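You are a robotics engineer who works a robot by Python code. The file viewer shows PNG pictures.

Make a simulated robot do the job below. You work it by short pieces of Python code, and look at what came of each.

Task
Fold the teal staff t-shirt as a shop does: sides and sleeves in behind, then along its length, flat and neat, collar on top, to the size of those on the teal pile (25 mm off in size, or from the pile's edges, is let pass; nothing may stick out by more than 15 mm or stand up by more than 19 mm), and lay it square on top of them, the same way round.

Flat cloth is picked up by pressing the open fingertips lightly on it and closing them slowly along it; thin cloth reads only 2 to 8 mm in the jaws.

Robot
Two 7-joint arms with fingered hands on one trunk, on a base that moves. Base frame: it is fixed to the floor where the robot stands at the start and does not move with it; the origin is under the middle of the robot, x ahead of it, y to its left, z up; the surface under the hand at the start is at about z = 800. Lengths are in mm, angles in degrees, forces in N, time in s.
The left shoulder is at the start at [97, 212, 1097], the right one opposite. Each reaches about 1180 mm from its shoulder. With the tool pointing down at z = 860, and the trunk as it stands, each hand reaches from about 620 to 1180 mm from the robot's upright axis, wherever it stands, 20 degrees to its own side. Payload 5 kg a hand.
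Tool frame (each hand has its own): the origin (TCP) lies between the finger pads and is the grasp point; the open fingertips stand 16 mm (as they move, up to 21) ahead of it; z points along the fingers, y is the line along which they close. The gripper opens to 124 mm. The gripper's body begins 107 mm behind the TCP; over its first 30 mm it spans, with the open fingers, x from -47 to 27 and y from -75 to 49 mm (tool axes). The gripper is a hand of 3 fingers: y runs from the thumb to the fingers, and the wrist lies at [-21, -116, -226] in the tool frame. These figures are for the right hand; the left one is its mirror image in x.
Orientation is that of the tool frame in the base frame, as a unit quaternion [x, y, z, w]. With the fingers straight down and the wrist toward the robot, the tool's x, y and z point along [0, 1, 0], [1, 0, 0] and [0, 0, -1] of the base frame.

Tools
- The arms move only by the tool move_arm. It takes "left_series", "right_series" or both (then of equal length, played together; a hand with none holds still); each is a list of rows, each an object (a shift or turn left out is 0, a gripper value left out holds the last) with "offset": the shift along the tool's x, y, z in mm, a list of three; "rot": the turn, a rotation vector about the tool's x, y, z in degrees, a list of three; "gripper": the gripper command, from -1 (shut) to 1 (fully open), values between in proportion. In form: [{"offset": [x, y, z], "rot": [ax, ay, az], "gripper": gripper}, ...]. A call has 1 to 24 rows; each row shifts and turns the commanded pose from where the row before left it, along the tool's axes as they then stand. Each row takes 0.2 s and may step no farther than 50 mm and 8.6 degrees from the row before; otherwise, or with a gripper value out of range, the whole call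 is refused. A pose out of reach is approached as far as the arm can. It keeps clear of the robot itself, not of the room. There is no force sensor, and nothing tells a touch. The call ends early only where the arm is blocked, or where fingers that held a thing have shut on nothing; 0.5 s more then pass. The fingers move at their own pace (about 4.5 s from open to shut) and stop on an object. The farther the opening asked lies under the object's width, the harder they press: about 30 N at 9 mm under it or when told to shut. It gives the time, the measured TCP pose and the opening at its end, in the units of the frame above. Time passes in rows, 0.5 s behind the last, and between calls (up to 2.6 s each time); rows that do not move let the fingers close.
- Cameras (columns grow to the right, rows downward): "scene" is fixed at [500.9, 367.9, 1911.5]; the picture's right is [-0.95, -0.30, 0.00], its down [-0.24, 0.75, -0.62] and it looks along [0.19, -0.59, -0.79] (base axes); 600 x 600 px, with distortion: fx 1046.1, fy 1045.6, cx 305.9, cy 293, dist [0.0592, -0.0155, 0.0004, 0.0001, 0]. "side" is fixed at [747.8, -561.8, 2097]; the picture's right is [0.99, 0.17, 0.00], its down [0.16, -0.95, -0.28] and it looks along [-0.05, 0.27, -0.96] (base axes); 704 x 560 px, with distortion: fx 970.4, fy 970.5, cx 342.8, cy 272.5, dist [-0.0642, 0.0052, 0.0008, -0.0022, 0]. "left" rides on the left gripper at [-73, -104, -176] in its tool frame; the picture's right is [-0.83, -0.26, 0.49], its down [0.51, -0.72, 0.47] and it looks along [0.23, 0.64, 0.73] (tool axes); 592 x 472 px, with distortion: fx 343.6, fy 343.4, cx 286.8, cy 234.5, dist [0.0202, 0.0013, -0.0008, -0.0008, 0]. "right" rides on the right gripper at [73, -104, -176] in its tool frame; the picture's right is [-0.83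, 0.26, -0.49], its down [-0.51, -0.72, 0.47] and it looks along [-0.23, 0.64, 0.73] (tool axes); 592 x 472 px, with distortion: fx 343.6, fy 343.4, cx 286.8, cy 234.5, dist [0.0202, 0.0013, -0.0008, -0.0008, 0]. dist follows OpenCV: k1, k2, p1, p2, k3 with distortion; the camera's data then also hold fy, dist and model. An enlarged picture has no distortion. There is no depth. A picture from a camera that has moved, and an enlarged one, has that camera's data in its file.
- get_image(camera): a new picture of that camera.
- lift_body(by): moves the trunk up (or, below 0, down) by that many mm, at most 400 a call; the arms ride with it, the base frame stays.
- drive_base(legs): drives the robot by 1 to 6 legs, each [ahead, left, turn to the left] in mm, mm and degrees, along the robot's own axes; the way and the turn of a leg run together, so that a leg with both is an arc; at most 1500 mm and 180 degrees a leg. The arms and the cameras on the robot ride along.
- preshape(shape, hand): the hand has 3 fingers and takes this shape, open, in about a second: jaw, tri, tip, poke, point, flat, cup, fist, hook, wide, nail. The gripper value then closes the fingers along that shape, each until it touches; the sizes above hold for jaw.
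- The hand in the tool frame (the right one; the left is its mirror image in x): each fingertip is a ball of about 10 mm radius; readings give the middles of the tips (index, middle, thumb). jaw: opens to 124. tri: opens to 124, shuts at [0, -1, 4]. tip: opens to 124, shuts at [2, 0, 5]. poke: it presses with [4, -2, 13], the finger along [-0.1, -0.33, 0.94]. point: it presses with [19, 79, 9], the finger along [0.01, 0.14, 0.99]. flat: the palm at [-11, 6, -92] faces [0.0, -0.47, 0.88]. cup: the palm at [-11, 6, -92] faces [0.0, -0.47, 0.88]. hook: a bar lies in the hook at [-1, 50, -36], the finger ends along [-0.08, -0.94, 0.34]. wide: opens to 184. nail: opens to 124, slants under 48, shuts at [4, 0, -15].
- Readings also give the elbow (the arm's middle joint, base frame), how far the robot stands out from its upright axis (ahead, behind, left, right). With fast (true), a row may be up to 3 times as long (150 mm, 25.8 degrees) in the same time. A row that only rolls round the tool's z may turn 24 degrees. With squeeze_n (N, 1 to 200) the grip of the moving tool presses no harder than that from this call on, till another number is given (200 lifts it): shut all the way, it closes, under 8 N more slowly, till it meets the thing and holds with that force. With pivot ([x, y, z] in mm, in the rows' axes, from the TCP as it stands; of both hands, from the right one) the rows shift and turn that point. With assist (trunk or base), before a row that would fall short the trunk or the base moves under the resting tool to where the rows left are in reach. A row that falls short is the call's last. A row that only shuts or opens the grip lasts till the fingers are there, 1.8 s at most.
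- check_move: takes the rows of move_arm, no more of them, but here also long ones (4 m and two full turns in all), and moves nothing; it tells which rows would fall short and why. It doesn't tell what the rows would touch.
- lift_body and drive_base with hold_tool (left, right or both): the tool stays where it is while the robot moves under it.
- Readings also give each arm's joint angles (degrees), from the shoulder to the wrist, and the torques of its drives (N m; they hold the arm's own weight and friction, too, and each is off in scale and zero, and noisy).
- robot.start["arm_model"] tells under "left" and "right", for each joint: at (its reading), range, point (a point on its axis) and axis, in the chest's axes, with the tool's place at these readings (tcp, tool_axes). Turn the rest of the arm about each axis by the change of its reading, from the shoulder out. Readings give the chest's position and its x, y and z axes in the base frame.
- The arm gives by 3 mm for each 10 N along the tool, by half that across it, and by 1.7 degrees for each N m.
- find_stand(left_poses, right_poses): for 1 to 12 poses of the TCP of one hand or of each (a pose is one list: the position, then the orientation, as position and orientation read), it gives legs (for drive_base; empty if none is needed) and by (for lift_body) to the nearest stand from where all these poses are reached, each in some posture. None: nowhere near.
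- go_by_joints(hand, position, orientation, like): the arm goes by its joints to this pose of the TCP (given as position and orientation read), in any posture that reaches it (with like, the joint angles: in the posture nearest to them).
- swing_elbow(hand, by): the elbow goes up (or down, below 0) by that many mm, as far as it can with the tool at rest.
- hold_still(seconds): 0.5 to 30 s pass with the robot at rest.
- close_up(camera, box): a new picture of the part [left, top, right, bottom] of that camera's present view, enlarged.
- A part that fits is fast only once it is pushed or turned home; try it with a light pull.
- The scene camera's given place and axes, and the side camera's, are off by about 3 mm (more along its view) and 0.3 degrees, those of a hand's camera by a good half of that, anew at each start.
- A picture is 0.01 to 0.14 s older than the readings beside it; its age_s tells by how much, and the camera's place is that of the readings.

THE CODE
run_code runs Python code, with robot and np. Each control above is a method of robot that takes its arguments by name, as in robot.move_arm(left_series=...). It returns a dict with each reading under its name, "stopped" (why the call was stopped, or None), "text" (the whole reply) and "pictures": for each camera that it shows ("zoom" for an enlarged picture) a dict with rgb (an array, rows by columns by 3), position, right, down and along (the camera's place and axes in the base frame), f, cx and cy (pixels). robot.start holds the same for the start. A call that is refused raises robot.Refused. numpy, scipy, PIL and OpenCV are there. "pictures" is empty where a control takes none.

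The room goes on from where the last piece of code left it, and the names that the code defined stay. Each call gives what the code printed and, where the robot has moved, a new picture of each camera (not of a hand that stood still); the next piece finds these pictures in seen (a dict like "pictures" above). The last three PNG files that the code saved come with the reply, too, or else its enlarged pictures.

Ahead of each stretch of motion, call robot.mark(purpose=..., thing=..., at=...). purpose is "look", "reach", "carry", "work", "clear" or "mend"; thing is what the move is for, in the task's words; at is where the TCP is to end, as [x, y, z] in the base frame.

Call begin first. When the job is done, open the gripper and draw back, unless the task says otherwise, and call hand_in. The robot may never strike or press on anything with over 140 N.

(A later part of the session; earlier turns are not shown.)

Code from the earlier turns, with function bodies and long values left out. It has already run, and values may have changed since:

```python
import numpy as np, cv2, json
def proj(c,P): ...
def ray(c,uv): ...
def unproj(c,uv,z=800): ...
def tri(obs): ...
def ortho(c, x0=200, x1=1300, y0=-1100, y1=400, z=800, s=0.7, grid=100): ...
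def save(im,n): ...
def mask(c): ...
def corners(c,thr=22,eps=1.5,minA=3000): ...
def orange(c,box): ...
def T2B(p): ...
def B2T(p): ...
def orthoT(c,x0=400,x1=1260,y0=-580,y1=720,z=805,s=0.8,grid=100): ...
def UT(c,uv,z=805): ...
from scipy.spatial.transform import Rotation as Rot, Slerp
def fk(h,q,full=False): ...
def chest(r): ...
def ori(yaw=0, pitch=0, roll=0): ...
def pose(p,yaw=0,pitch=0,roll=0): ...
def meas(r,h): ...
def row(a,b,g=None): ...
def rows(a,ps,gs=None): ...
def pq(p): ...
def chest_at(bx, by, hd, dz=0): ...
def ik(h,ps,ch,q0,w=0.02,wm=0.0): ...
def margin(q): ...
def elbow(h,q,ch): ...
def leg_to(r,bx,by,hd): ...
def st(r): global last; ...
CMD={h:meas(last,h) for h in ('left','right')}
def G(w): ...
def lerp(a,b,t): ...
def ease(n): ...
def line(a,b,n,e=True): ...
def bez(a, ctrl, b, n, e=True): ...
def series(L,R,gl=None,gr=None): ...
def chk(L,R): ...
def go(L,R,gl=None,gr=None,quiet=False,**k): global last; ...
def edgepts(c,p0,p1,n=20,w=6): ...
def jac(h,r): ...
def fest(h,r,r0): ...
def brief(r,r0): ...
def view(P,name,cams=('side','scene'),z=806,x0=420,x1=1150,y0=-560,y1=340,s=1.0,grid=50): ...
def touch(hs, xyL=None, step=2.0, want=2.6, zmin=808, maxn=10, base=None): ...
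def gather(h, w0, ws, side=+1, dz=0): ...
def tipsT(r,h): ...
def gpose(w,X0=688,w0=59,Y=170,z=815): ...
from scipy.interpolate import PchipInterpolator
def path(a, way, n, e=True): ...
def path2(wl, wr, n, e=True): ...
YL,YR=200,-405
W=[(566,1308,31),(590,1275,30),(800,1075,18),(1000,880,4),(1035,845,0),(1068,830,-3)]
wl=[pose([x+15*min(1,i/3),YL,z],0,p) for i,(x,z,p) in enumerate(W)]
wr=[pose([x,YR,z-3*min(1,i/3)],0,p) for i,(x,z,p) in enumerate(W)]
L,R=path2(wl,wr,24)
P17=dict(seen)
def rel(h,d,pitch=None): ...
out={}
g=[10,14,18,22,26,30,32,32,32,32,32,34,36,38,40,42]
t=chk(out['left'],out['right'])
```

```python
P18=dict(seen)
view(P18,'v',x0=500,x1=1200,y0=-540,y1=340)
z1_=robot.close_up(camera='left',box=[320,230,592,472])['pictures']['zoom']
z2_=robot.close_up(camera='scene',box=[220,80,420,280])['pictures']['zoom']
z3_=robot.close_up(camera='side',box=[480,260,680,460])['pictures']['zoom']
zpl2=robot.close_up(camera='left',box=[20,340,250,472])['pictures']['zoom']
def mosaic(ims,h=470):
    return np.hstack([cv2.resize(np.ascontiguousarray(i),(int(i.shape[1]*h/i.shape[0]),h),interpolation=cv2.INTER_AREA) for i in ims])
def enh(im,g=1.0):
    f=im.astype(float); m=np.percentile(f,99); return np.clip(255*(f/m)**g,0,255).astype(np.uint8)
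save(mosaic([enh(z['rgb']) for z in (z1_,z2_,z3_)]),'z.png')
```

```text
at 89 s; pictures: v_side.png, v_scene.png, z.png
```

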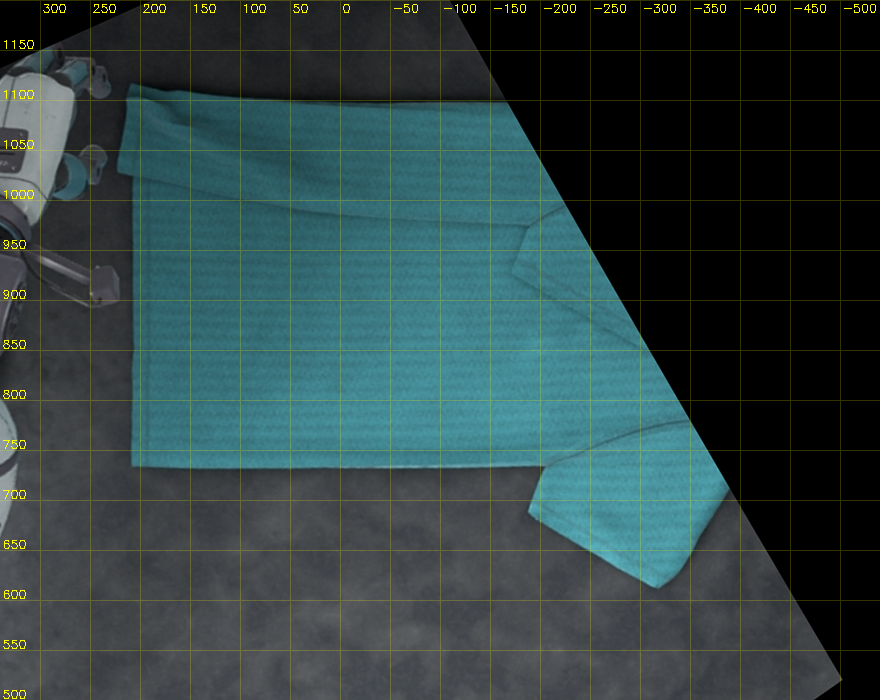

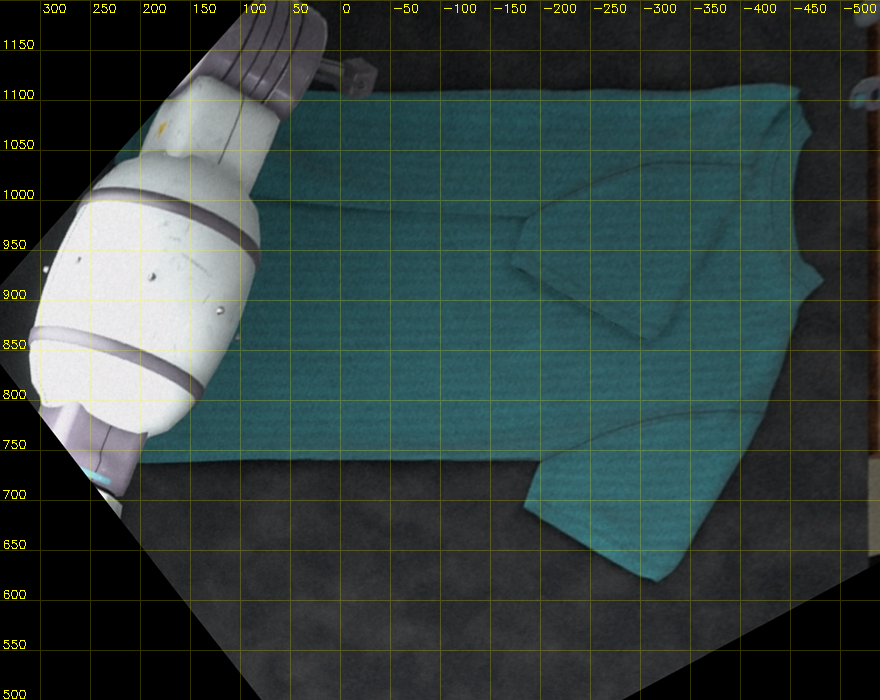

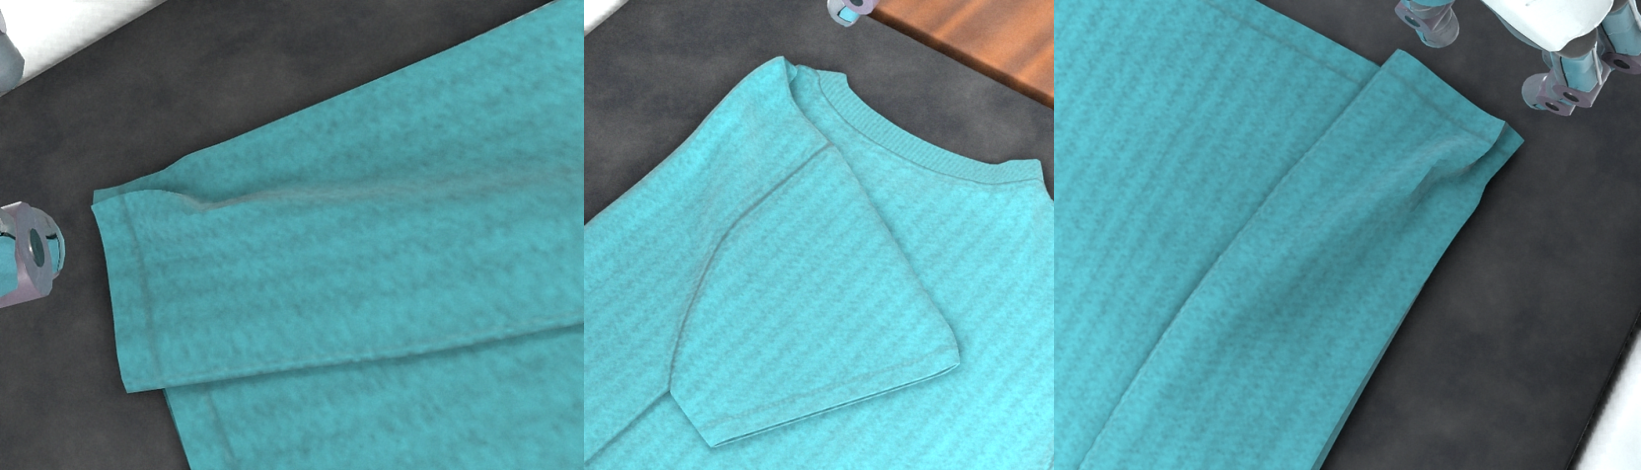

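```python
def zoomT(cam,x0,x1,y0,y1,z=810,P=None):
    c=(P or {}).get(cam) or robot.get_image(camera=cam)['pictures'][cam]
    uv=proj(c,T2B([[x,y,z] for x in (x0,x1) for y in (y0,y1)])); H,W=c['rgb'].shape[:2]
    b=[max(0,uv[:,0].min()),max(0,uv[:,1].min()),min(W,uv[:,0].max()),min(H,uv[:,1].max())]
    return robot.close_up(camera=cam,box=[int(v) for v in b])['pictures']['zoom']
def warp(c,g,X,Y,z,off=(0,0)):
    P=T2B(np.stack([X+off[0],Y+off[1],np.broadcast_to(z,X.shape)],-1)); uv=proj(c,P).astype(np.float32)
    return cv2.remap(g,uv[...,0],uv[...,1],cv2.INTER_LINEAR,borderValue=np.nan)
def gray(c): return np.log(cv2.GaussianBlur(c['rgb'].astype(np.float32).mean(2),(0,0),0.7)+8)
def hp(a):
    m=np.isfinite(a); b=np.where(m,a,np.nanmean(a)).astype(np.float32)
    d=cv2.GaussianBlur(b,(0,0),0.9)-cv2.GaussianBlur(b,(0,0),3.5)
    return np.clip(d,-0.03,0.03)*m
def ncc(a,b,s):
    f=lambda x:cv2.GaussianBlur(x,(0,0),s)
    return f(a*b)/np.sqrt(f(a*a)*f(b*b)+1e-12)
def gridT(x0,x1,y0,y1): return np.meshgrid(np.arange(x1,x0,-1.),np.arange(y1,y0,-1.),indexing='ij')
def findoff(A,B,box,z):
    X,Y=gridT(*box); a=hp(warp(A,gray(A),X,Y,z)); X2,Y2=gridT(box[0]-20,box[1]+20,box[2]-20,box[3]+20); b=hp(warp(B,gray(B),X2,Y2,z))
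    m=cv2.matchTemplate(b,a,cv2.TM_CCOEFF_NORMED); i,j=np.unravel_index(m.argmax(),m.shape)
    sub=lambda l,c,r:0.5*(l-r)/(l-2*c+r)
    di=sub(*m[i-1:i+2,j]) if 0<i<40 else 0; dj=sub(*m[i,j-1:j+2]) if 0<j<40 else 0
    return (20-i-di,20-j-dj),float(m.max())
def sweep(A,B,box,zs,off,s=5):
    X,Y=gridT(*box); ga,gb=gray(A),gray(B)
    V=np.array([ncc(hp(warp(A,ga,X,Y,z)),hp(warp(B,gb,X,Y,z,off)),s) for z in zs])
    return np.array(zs)[V.argmax(0)],V.max(0)
def showh(Hh,C,box,z0,z1,thr=0.35,sc=2):
    im=cv2.applyColorMap(np.clip((Hh-z0)/(z1-z0)*255,0,255).astype(np.uint8),cv2.COLORMAP_TURBO)[...,::-1].copy(); im[C<thr]=0
    im=cv2.resize(im,None,fx=sc,fy=sc,interpolation=cv2.INTER_NEAREST)
    for x in range(int(np.ceil(box[0]/50))*50,box[1],50): cv2.putText(im,str(x),(2,int((box[1]-x)*sc)),0,.4,(255,255,255),1)
    for y in range(int(np.ceil(box[2]/50))*50,box[3],50): cv2.putText(im,str(y),(int((box[3]-y)*sc),12),0,.4,(255,255,255),1)
    bar=cv2.applyColorMap(np.tile(np.linspace(255,0,im.shape[0]).astype(np.uint8)[:,None],(1,40)),cv2.COLORMAP_TURBO)[...,::-1].copy()
    for z in np.arange(z0,z1+1,5): cv2.putText(bar,str(int(z)),(2,int(min(im.shape[0]-3,max(10,(z1-z)/(z1-z0)*im.shape[0])))),0,.4,(255,255,255),1)
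    return np.hstack([im,bar])
box=(900,1140,-20,250)
A=zoomT('side',*box,P=P18);B=zoomT('left',*box,P=P18)
off,q=findoff(A,B,(930,990,110,190),805);print(off,q)
Hh,C=sweep(A,B,box,np.arange(795,840,1.),off);i1=showh(Hh,C,box,795,835)
box=(780,1140,-330,0)
A=zoomT('side',*box,P=P18);B=zoomT('scene',*box,P=P18)
off,q=findoff(A,B,(800,900,-140,-40),805);print(off,q)
Hh,C=sweep(A,B,box,np.arange(795,840,1.),off);i2=showh(Hh,C,box,795,835)
box=(880,1140,-500,-250)
A=zoomT('right',*box,P=P18);B=zoomT('scene',*box,P=P18)
off,q=findoff(A,B,(950,1010,-350,-280),809);print(off,q)
Hh,C=sweep(A,B,box,np.arange(795,840,1.),off);i3=showh(Hh,C,box,795,835)
save(mosaic([i1,i2,i3],520),'hm.png')
```

```text
(np.float64(17.985960294492543), np.float64(-2.862563654780388)) 0.3464982807636261
(np.float64(5.769433543086052), np.float64(3.2818395793437958)) 0.907687783241272
(np.float64(4.638965219259262), np.float64(-5.972692074254155)) 0.7523028254508972
at 89 s; pictures: hm.png
```

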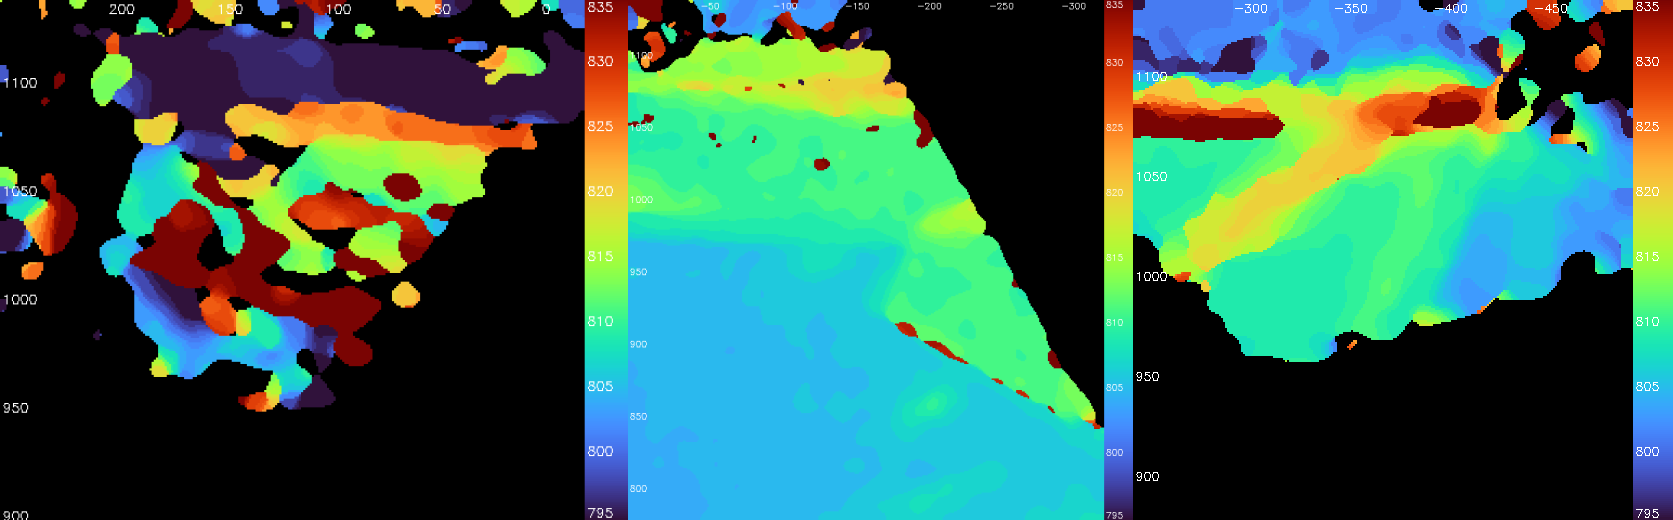

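```python
def tippose(tip,yaw=0,pitch=0,roll=0,loc=(0,-31,4)):
    R=ori(yaw,pitch,roll); return (T2B(tip)-R@np.array(loc,float),R)
robot.mark(purpose='work',thing='teal staff t-shirt, smooth the first flap',at=tippose([1008,-380,820],0,14)[0].tolist())
L=line(CMD['left'],tippose([1046,211,829],0,14),6);R=line(CMD['right'],tippose([1008,-380,825],0,14),6)
r=go(L,R);print(tipsT(r,'left').tolist(),tipsT(r,'right').tolist())
r=touch(('left','right'),step=3,want=1.6);print(tipsT(r,'left').tolist(),tipsT(r,'right').tolist())
```

```text
t 90.9 stopped None base [1.0, -129.0] 0.0 chest z 1107.4
  left [1075.1, 212.9, 839.9] ypr [-0.0, -13.8, 0.3] w 39.1 q [106.0, 37.0, -58.0, 62.0, 48.0, -51.0, 24.0]
     tips [[-8.7, 30.5, 4.8], [16.0, 30.8, 5.6], [0.1, -32.1, 4.0]] tq [45.24, 7.23, 17.21, 3.05, 0.07, 2.04, -0.55]
  right [1036.8, -378.8, 835.5] ypr [-0.1, -13.3, 0.2] w 42.1 q [112.0, 39.0, -76.0, 74.0, 46.0, -52.0, 44.0]
     tips [[8.7, 30.7, 4.1], [-15.9, 31.1, 5.0], [0.0, -32.1, 4.1]] tq [54.13, 4.35, 11.45, 5.35, -0.94, 0.91, 0.31]
  lag {'left': [-0.0, 1.9, -0.5], 'right': [-0.3, 1.2, -0.9]}
[[1105.9, 204.2, 842.5], [1106.3, 228.9, 841.9], [1044.9, 213.1, 828.4]] [[1067.6, -370.1, 838.6], [1068.2, -394.7, 837.7], [1006.5, -378.7, 824.1]]
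{'left': (np.float64(837.4), np.float64(837.2), np.float64(-1.2)), 'right': (np.float64(833.4), np.float64(832.0), np.float64(0.9))}
{'left': (np.float64(834.4), np.float64(834.2), np.float64(-1.5)), 'right': (np.float64(830.4), np.float64(828.7), np.float64(0.0))}
{'left': (np.float64(831.4), np.float64(832.1), np.float64(2.5)), 'right': (np.float64(827.4), np.float64(827.1), np.float64(0.8))}
{'left': (np.float64(831.4), np.float64(831.9), np.float64(-0.2)), 'right': (np.float64(824.4), np.float64(825.8), np.float64(3.2))}
{'left': (np.float64(830.5), np.float64(832.0), np.float64(0.8)), 'right': (np.float64(824.4), np.float64(826.2), np.float64(4.6))}
[[1105.7, 204.4, 834.6], [1106.2, 229.1, 834.0], [1045.0, 213.5, 821.1]] [[1067.4, -371.1, 829.3], [1068.0, -395.7, 828.5], [1006.0, -379.9, 814.9]]
at 95 s; pictures: scene, right, left, side
```

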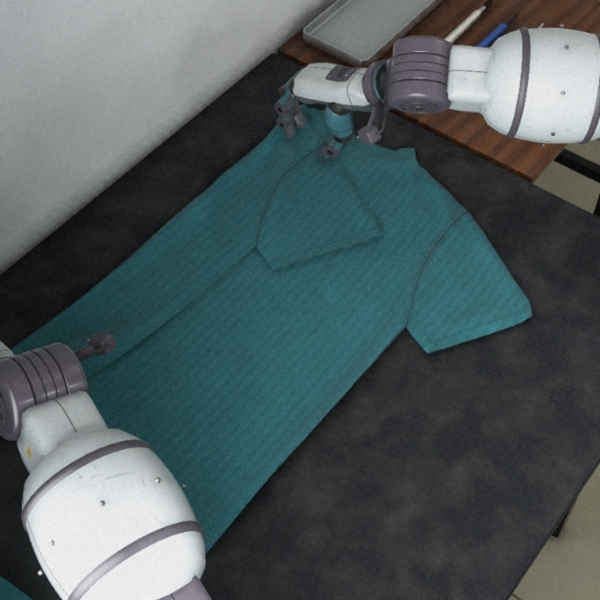

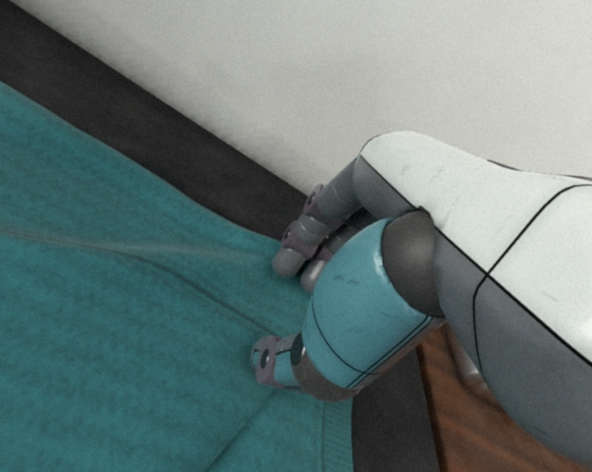

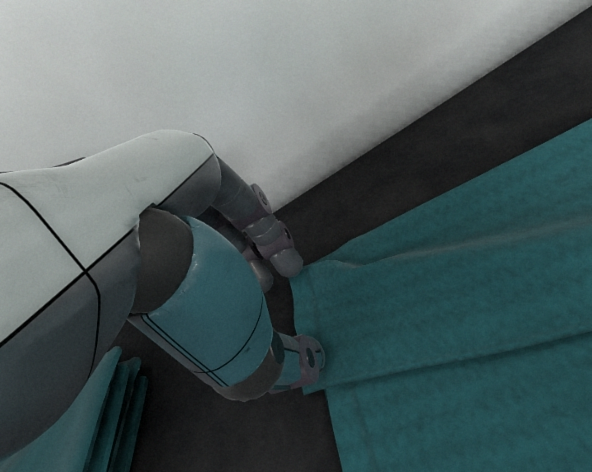

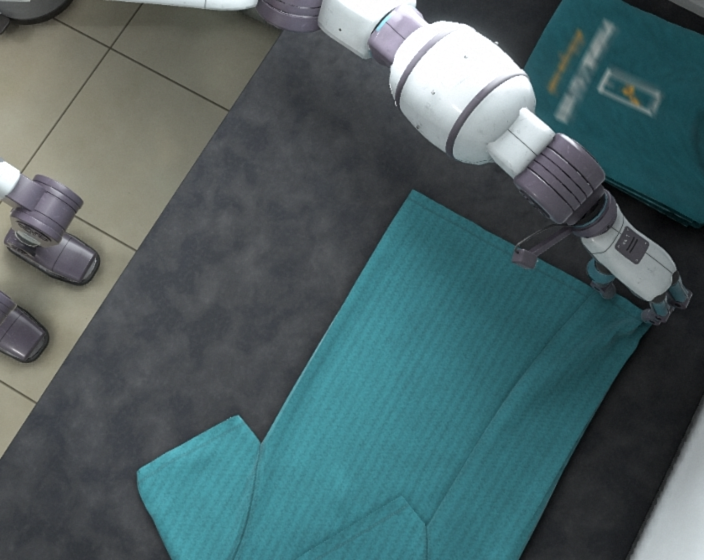

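```python
P19=dict(seen)
L=line(CMD['left'],rel('left',[-22,-1,0]),5);R=line(CMD['right'],rel('right',[-20,-3,1.0]),5)
r=go(L,R,quiet=True);print(tipsT(r,'left').tolist(),tipsT(r,'right').tolist())
z1_=robot.close_up(camera='left',box=[260,220,520,472])['pictures']['zoom']
z2_=robot.close_up(camera='scene',box=[220,80,420,280])['pictures']['zoom']
z3_=robot.close_up(camera='side',box=[480,240,680,440])['pictures']['zoom']
save(mosaic([enh(z['rgb']) for z in (z1_,z2_,z3_)]),'z.png')
```

```text
[[1083.4, 203.4, 834.2], [1083.8, 228.1, 833.6], [1022.3, 212.5, 820.9]] [[1048.1, -374.6, 829.1], [1048.7, -399.2, 828.3], [986.8, -382.4, 815.7]]
at 96 s; pictures: scene, right, left, side, z.png
```

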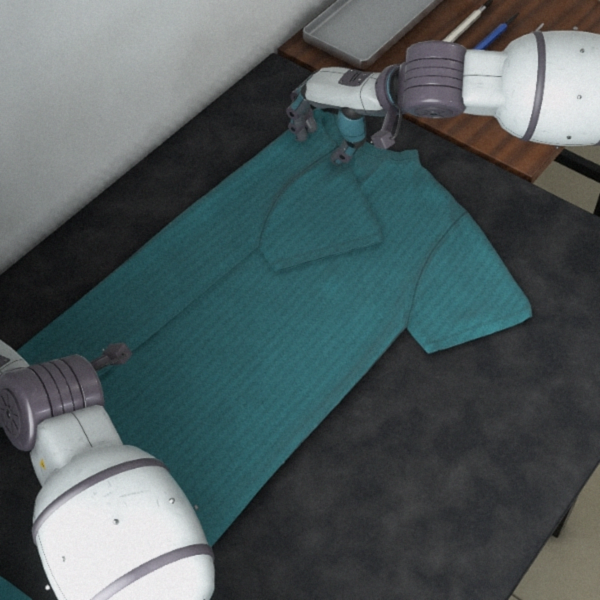

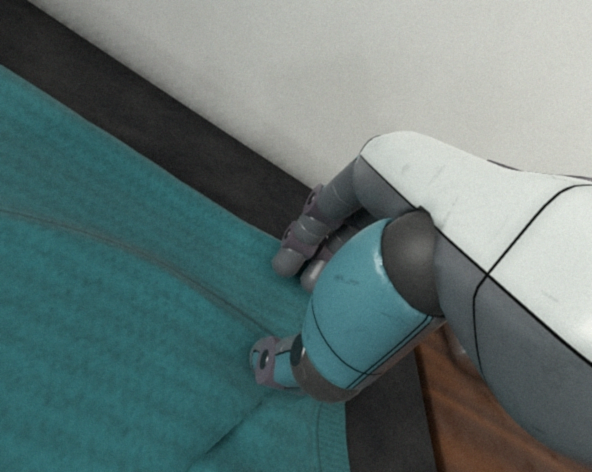

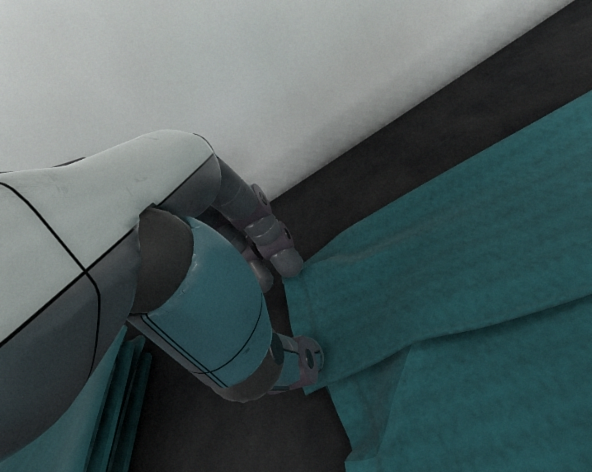

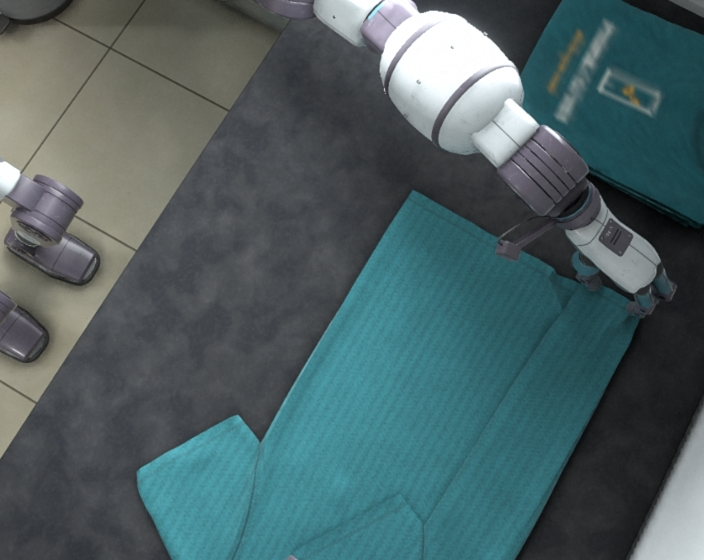

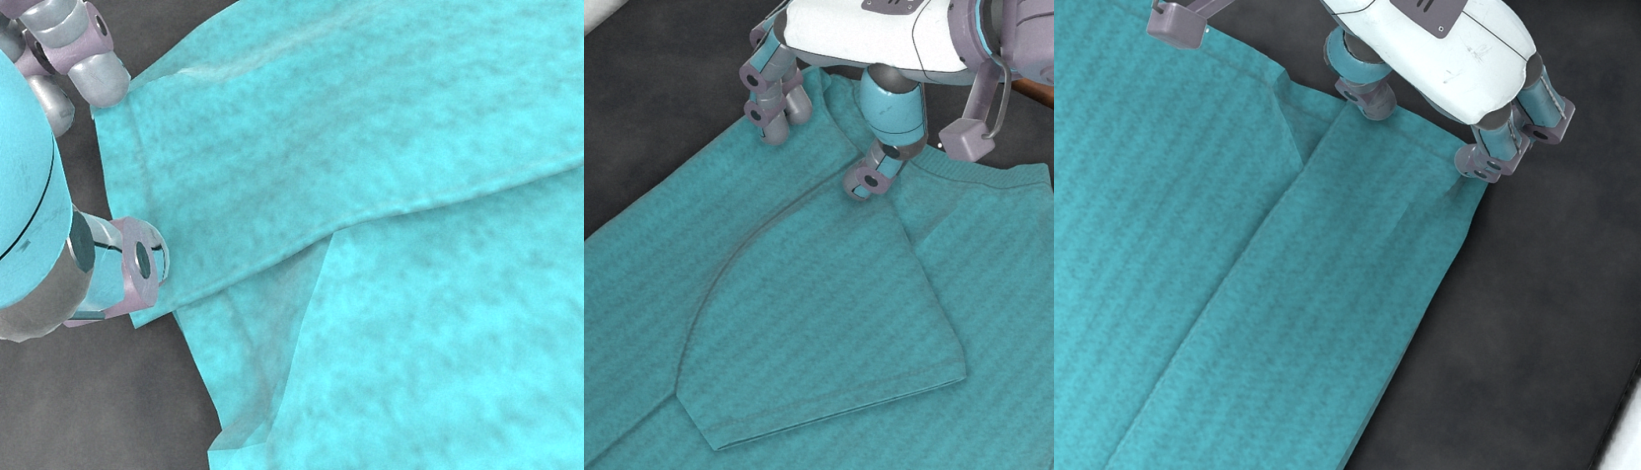

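```python
def span(w): return w+21.
def hold_thumb(tip,w,pitch,yaw=0): return tippose(tip,yaw,pitch,0,(0,-span(w)/2,4))
def hold_fing(tip,w,pitch,yaw=0): return tippose(tip,yaw,pitch,0,(0,span(w)/2,5))
robot.mark(purpose='mend',thing='teal staff t-shirt, smooth the first flap',at=T2B([1053,-385,819]).tolist())
L=line(CMD['left'],rel('left',[22,1,0]),4);R=line(CMD['right'],rel('right',[20,3,0]),4)
wl,wr=52,72
tl=[1040,180,836];tr=[1007,-383,834]
L+=bez(L[-1],[[1075,211,862]],hold_thumb(tl,wl,1.0),7);R+=bez(R[-1],[[1045,-380,860]],hold_thumb(tr,wr,1.0),7)
L+=line(L[-1],hold_thumb([1040,180,823],wl,0.6),3);R+=line(R[-1],hold_thumb([1007,-383,819],wr,0.6),3)
gl=[42]*5+[wl]*9;gr=[42]*5+[wr]*9
r=go(L,R,gl,gr);print(tipsT(r,'left').tolist(),tipsT(r,'right').tolist())
r=touch(('left','right'),step=2.5,want=2.8,base={'left':-0.3,'right':-0.8});print(tipsT(r,'left').tolist(),tipsT(r,'right').tolist())
z1_=robot.close_up(camera='left',box=[230,200,520,472])['pictures']['zoom']
z2_=robot.close_up(camera='scene',box=[250,80,380,210])['pictures']['zoom']
z3_=robot.close_up(camera='side',box=[520,240,680,400])['pictures']['zoom']
save(mosaic([enh(z['rgb']) for z in (z1_,z2_,z3_)]),'z.png')
```

```text
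t 99.7 stopped None base [1.0, -129.0] 0.0 chest z 1108.5
  left [1076.6, 181.7, 827.0] ypr [-0.2, -0.9, 0.1] w 50.4 q [111.0, 28.0, -60.0, 48.0, 54.0, -61.0, 16.0]
     tips [[-9.3, 34.0, 4.4], [15.6, 35.3, 6.0], [-0.1, -37.7, 3.6]] tq [48.16, 4.82, 14.13, 4.89, 0.46, 1.83, -0.51]
  right [1053.6, -382.1, 822.2] ypr [0.2, -0.6, 0.0] w 69.0 q [116.0, 31.0, -75.0, 57.0, 60.0, -59.0, 29.0]
     tips [[8.6, 44.4, 4.7], [-15.8, 44.8, 5.3], [-0.3, -46.9, 3.5]] tq [59.07, 1.41, 9.79, 4.69, -0.76, 1.04, 0.35]
  lag {'left': [0.1, 1.7, -0.4], 'right': [0.2, 0.9, -1.3]}
[[1110.6, 172.3, 823.1], [1112.0, 197.2, 821.6], [1038.9, 181.7, 822.8]] [[1098.0, -373.3, 817.9], [1098.6, -397.7, 817.3], [1006.8, -382.6, 818.2]]
{'left': (np.float64(824.9), np.float64(825.1), np.float64(-0.8)), 'right': (np.float64(821.0), np.float64(819.7), np.float64(0.9))}
{'left': (np.float64(822.4), np.float64(823.8), np.float64(2.6)), 'right': (np.float64(818.5), np.float64(818.8), np.float64(2.1))}
{'left': (np.float64(821.0), np.float64(823.8), np.float64(4.5)), 'right': (np.float64(816.5), np.float64(818.1), np.float64(4.1))}
[[1110.1, 172.6, 819.8], [1111.9, 196.5, 820.2], [1040.1, 181.7, 820.2]] [[1098.8, -374.2, 813.4], [1098.3, -398.1, 812.9], [1006.5, -382.7, 814.4]]
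at 102 s; pictures: scene, right, left, side, z.png
```

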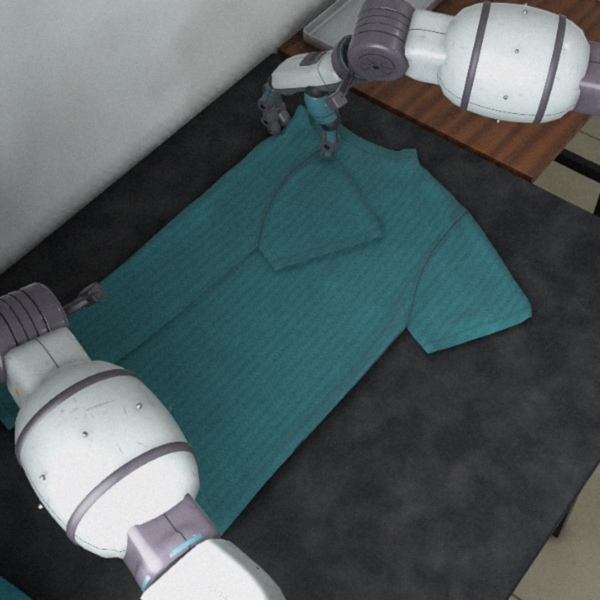

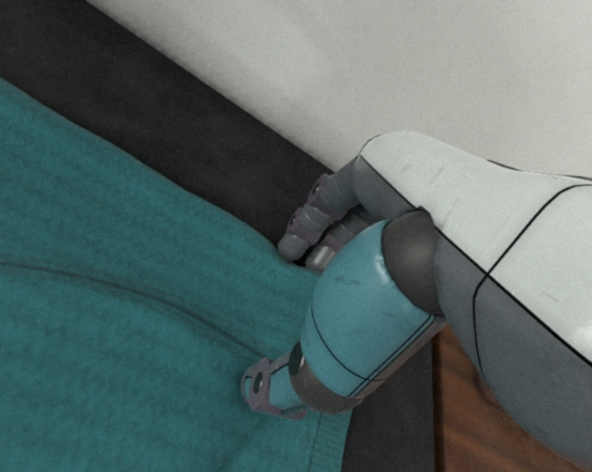

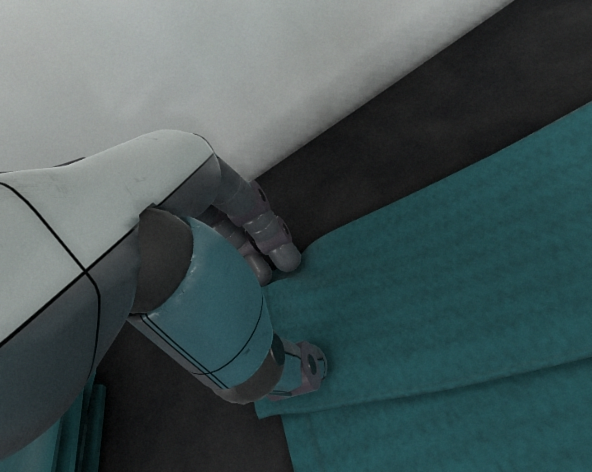

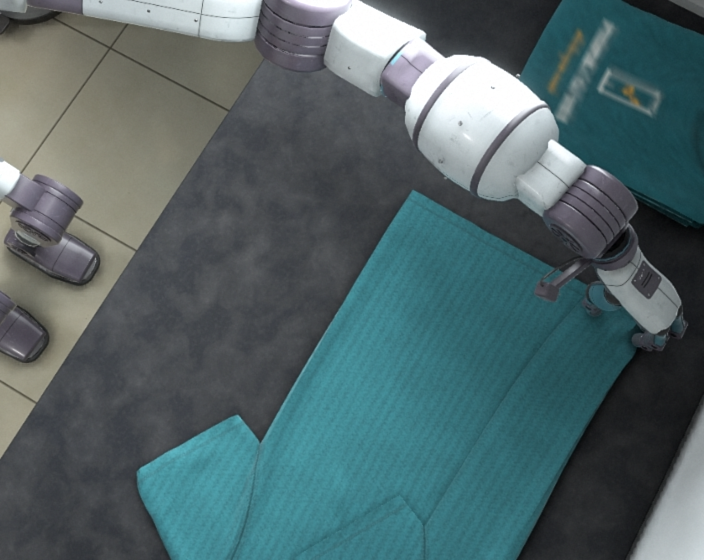

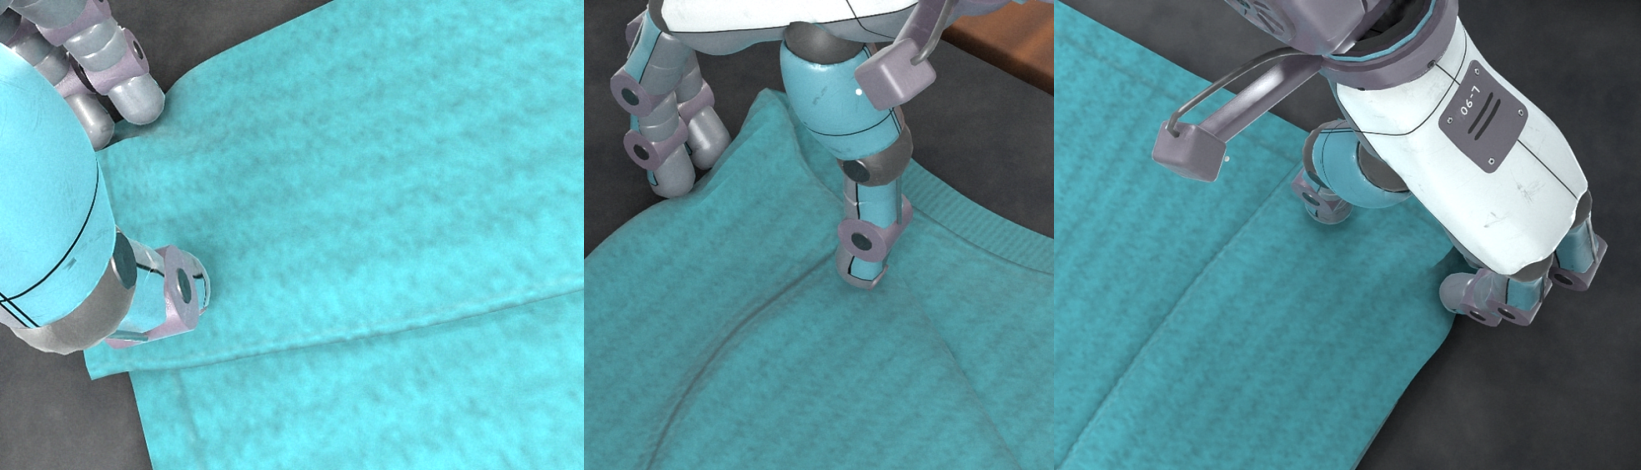

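```python
P20=dict(seen)
robot.mark(purpose='work',thing='teal staff t-shirt, smooth the first flap',at=T2B([1044,-383,817]).tolist())
gl=list(np.linspace(52,76,7)[1:]);gr=list(np.linspace(72,90,7)[1:])
L=gather('left',52,gl,+1,dz=-0.5);R=gather('right',72,gr,+1,dz=-0.5)
r=go(L,R,gl,gr,quiet=True);print(tipsT(r,'left').tolist(),tipsT(r,'right').tolist())
z1_=robot.close_up(camera='left',box=[230,200,520,472])['pictures']['zoom']
z2_=robot.close_up(camera='scene',box=[250,80,400,250])['pictures']['zoom']
z3_=robot.close_up(camera='side',box=[520,240,680,400])['pictures']['zoom']
save(mosaic([enh(z['rgb']) for z in (z1_,z2_,z3_)]),'z.png')
```

```text
[[1110.8, 173.0, 817.8], [1110.9, 197.5, 817.5], [1010.3, 180.9, 818.3]] [[1099.7, -372.7, 811.5], [1098.4, -398.5, 812.8], [985.3, -382.7, 812.9]]
at 104 s; pictures: scene, right, left, side, z.png
```

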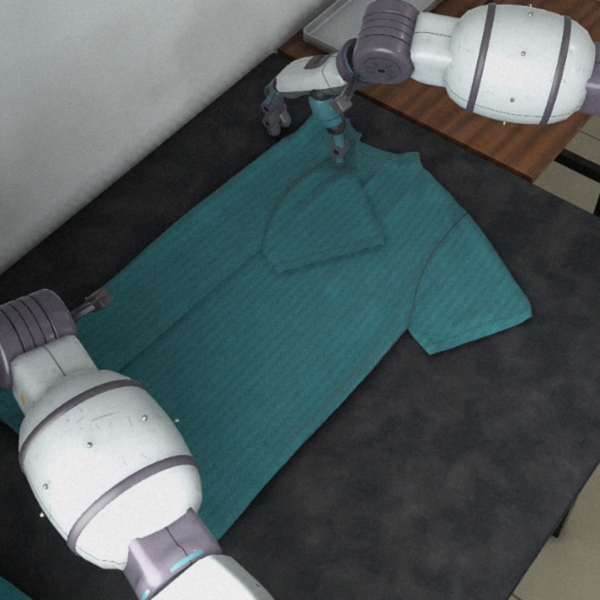

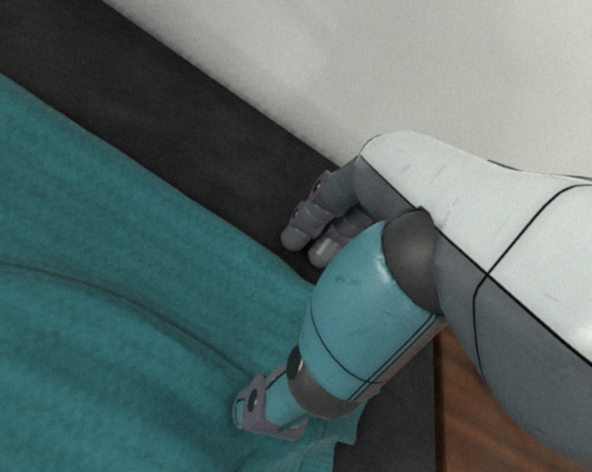

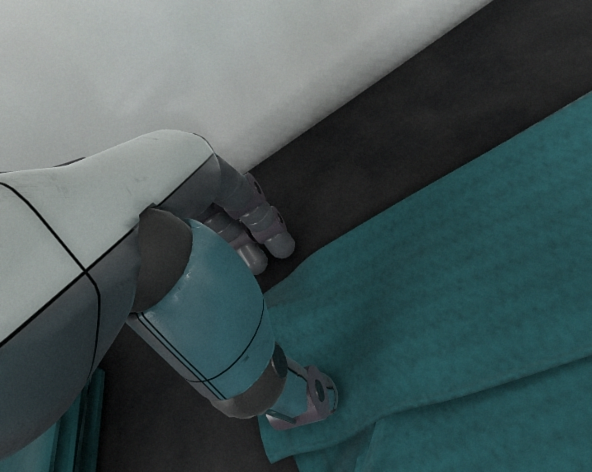

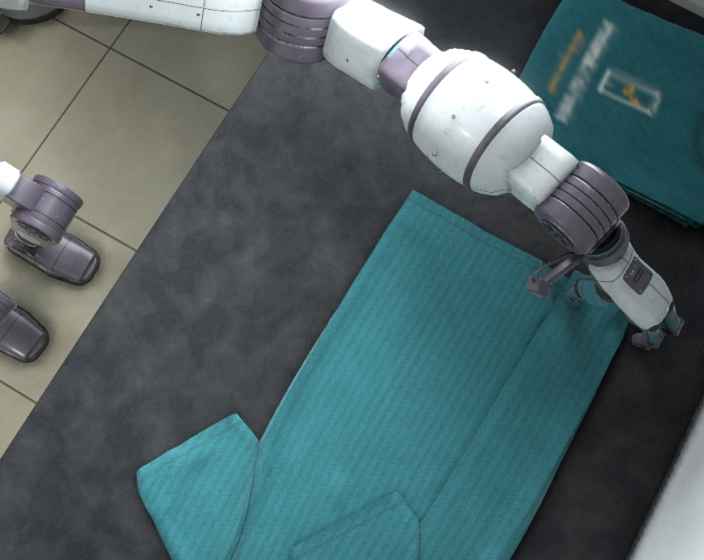

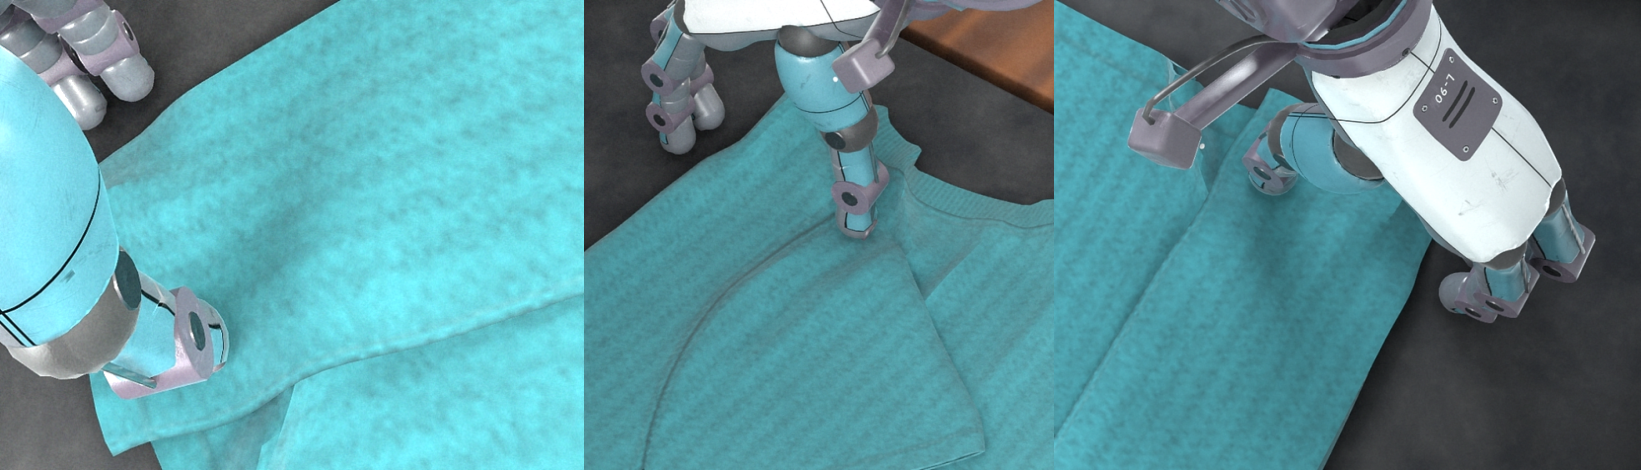

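```python
P21=dict(seen)
print('now  seam corner',UT(P21['left'],(272,463),813),'edge',UT(P21['left'],[(265,292),(300,260),(400,200),(591,92)],816).tolist())
print('was  seam corner',UT(P19['left'],(304,393),813),'edge',UT(P19['left'],[(305,265),(345,240),(450,187),(591,121)],816).tolist())
print('P20  seam corner',UT(P20['left'],(258,417),813),'edge',UT(P20['left'],[(265,283),(315,238),(450,175),(591,101)],816).tolist())
def stereo(ca,cb,box,ref,zref,P,zs=np.arange(795,845,1.),off=None,s=4):
    A=zoomT(ca,*box,P=P);B=zoomT(cb,*box,P=P)
    if off is None:
        off,q=findoff(A,B,ref,zref);print(ca,cb,np.round(off,1),round(q,2))
    Hh,C=sweep(A,B,box,zs,off,s);return Hh,C,off
box=(900,1130,-20,240)
Hh,C,_=stereo('side','left',box,(1010,1060,20,90),810,P21);i1=showh(Hh,C,box,795,835)
box=(900,1140,-500,-200)
Hh,C,_=stereo('right','scene',box,(960,1010,-330,-270),810,P21);i3=showh(Hh,C,box,795,835)
save(mosaic([i1,i3],520),'hm.png')
save(np.hstack([orthoT(P21['left'],900,1150,-50,300,812,1.5,50),orthoT(P21['scene'],900,1150,-520,-100,812,1.5,50)]),'h.png')
```

```text
now  seam corner [990.8 218. ] edge [[1085.0, 195.6], [1093.5, 164.2], [1094.7, 88.9], [1092.8, -22.8]]
was  seam corner [1028.9  220.4] edge [[1117.2, 199.3], [1118.9, 164.8], [1112.0, 89.0], [1101.2, 11.8]]
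P20  seam corner [1027.   222.2] edge [[1105.1, 194.8], [1117.0, 149.2], [1105.4, 57.0], [1100.9, -19.9]]
side left [7.3 1. ] 0.79
right scene [ 5.4 -6.9] 0.65
at 104 s; pictures: hm.png, h.png
```

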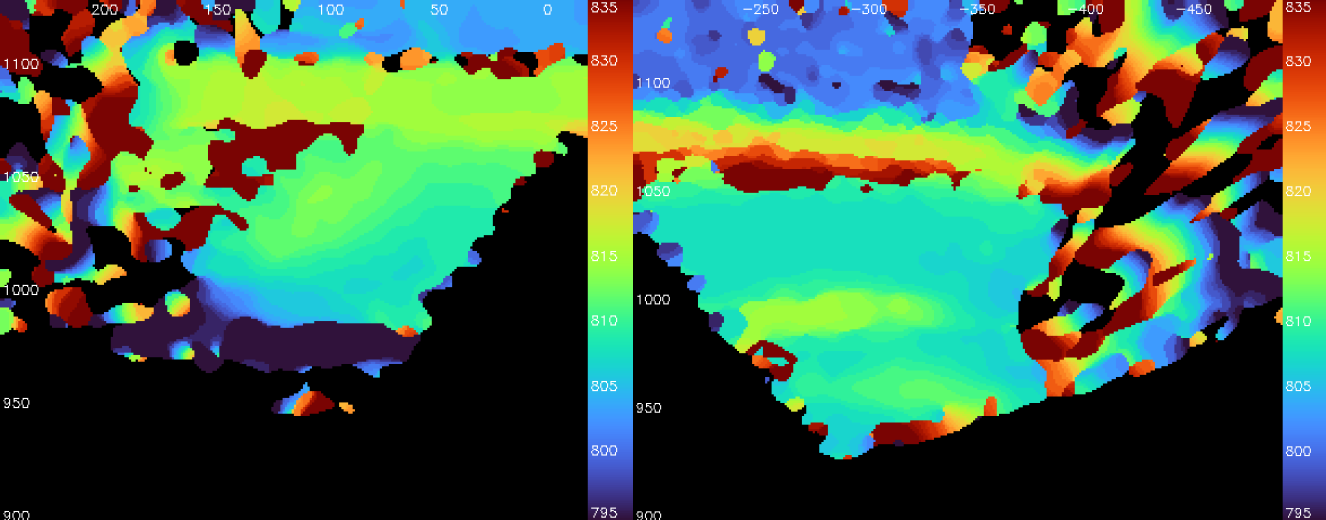

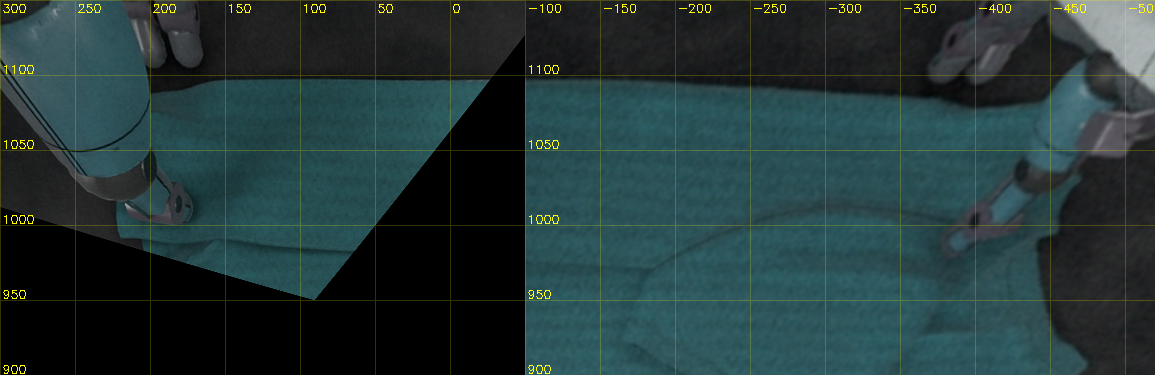

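```python
def about(ps,loc,dpitch,d):
    # turn about a tool point by dpitch (about tool x) and shift by d (table frame)
    p,R=ps; c=p+R@np.array(loc,float); R2=R@Rot.from_euler('x',-dpitch,degrees=True).as_matrix()
    return (c+T2B(d)-R2@np.array(loc,float),R2)
L=[about(CMD['left'],(0,-50,4),8*t,[0,0,1.2*t]) for t in (.5,1)];R=[about(CMD['right'],(0,-56,4),8*t,[0,0,1.2*t]) for t in (.5,1)]
L+=line(L[-1],(L[-1][0]+T2B([28,0,0]),L[-1][1]),5);R+=line(R[-1],(R[-1][0]+T2B([23,0,0]),R[-1][1]),5)
L+=[(L[-1][0]+[0,0,14],L[-1][1])];R+=[(R[-1][0]+[0,0,14],R[-1][1])]
n0=len(L)
L+=bez(L[-1],[[1050,185,930],[800,186,930]],pose([765,186,880],0,2),13)
R+=bez(R[-1],[[1040,-380,930],[720,-290,940]],pose([664,-286,880],-31,1),13)
gl=[None]*n0+[36]*13;gr=[None]*n0+[42]*13
t=chk(L,R)
if 'every row' in t:
    robot.mark(purpose='work',thing='teal staff t-shirt, smooth the body',at=R[n0-1][0].tolist())
    r=go(L[:n0],R[:n0],quiet=True)
    robot.mark(purpose='reach',thing='teal staff t-shirt, near hem corner and cuff',at=R[-1][0].tolist())
    r=go(L[n0:],R[n0:],gl[n0:],gr[n0:])
```

```text
every row is in reach
left fingertips at the last pose, as now bent (base frame): [[824.0, -111.0, 876.0], [833.0, -89.0, 876.0], [733.0, -69.0, 874.0]]
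right fingertips at the last pose, as now bent (base frame): [[567.0, -535.0, 877.0], [547.0, -550.0, 877.0], [488.0, -452.0, 877.0]]
t 109.0 stopped None base [1.0, -129.0] 0.0 chest z 1109.2
  left [765.1, 188.4, 879.4] ypr [0.2, -1.9, 0.2] w 36.6 q [99.0, 64.0, -57.0, 114.0, 55.0, -76.0, 47.0]
     tips [[-7.4, 27.4, 5.5], [15.9, 27.1, 4.5], [0.1, -28.3, 3.3]] tq [27.56, 11.02, 19.26, -1.21, -0.31, 1.74, -0.32]
  right [665.0, -285.2, 880.8] ypr [-31.2, -0.6, -0.1] w 41.6 q [121.0, 47.0, -84.0, 128.0, 53.0, -106.0, 105.0]
     tips [[8.6, 31.0, 5.0], [-16.5, 30.4, 4.7], [-0.5, -33.3, 4.5]] tq [40.46, -0.24, 10.32, 1.66, -1.86, -0.31, 0.29]
  lag {'left': [0.1, 2.4, -0.6], 'right': [1.0, 0.8, 0.8]}
at 109 s; pictures: scene, right, left, side
```

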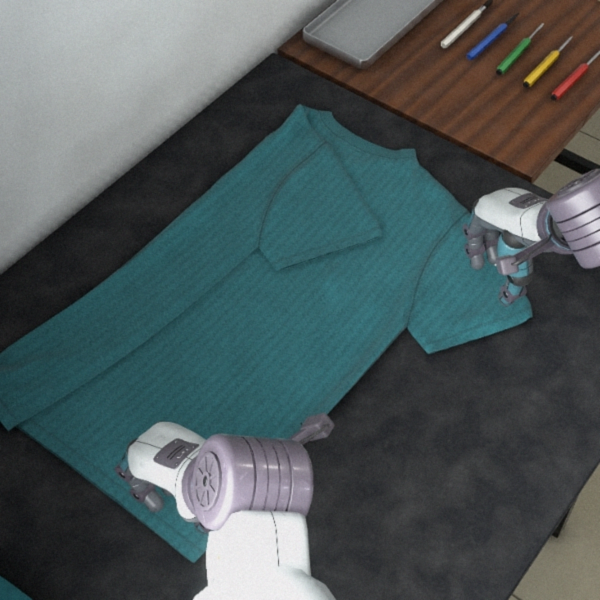

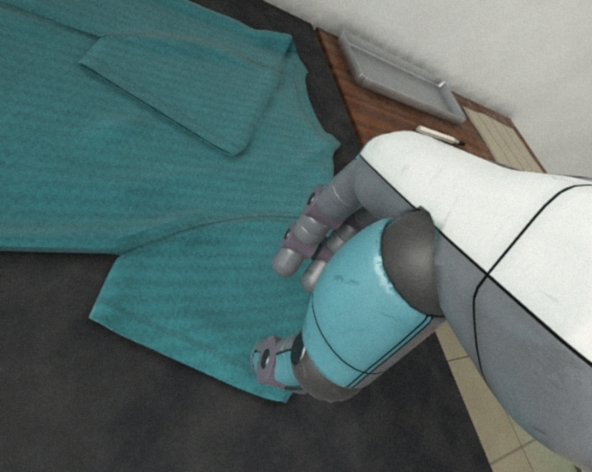

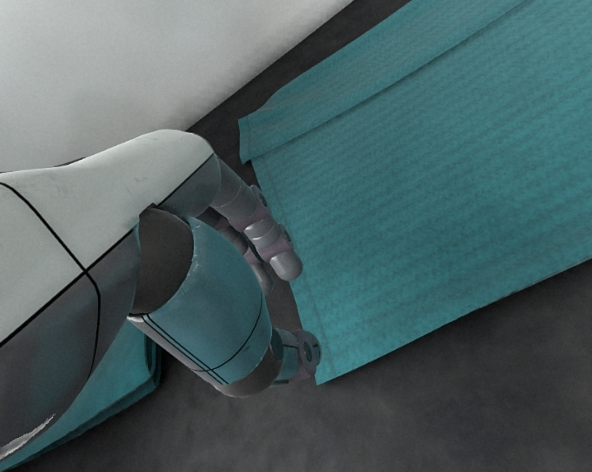

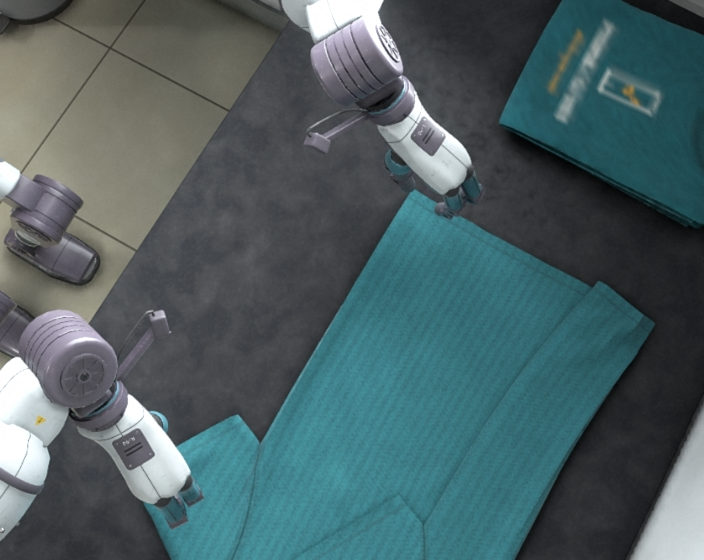

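```python
P22=dict(seen)
print('L corner',UT(P22['left'],(317,385),809),'seam',UT(P22['left'],[(400,347),(500,300)],809).tolist())
print('R cuff',UT(P22['right'],[(89,318),(170,360),(250,393),(286,402),(117,255),(0,250)],805).tolist())
view(P22,'v',x0=560,x1=1160,y0=-540,y1=280,z=808)
box=(800,1140,-250,240)
Hh,C,_=stereo('side','scene',box,(850,930,-100,50),805,P22,off=(5.8,3.3));i1=showh(Hh,C,box,795,835)
box=(800,1140,-500,-150)
Hh,C,_=stereo('right','scene',box,(920,1000,-330,-230),810,P22);i3=showh(Hh,C,box,795,835)
save(mosaic([i1,i3],600),'hm.png')
```

```text
L corner [738. 211.] seam [[737.3, 144.8], [737.6, 75.4]]
R cuff [[688.0, -183.8], [655.5, -232.8], [625.3, -288.0], [614.2, -316.5], [733.7, -199.6], [734.7, -134.5]]
right scene [ 5.8 -4. ] 0.74
at 109 s; pictures: v_side.png, v_scene.png, hm.png
```

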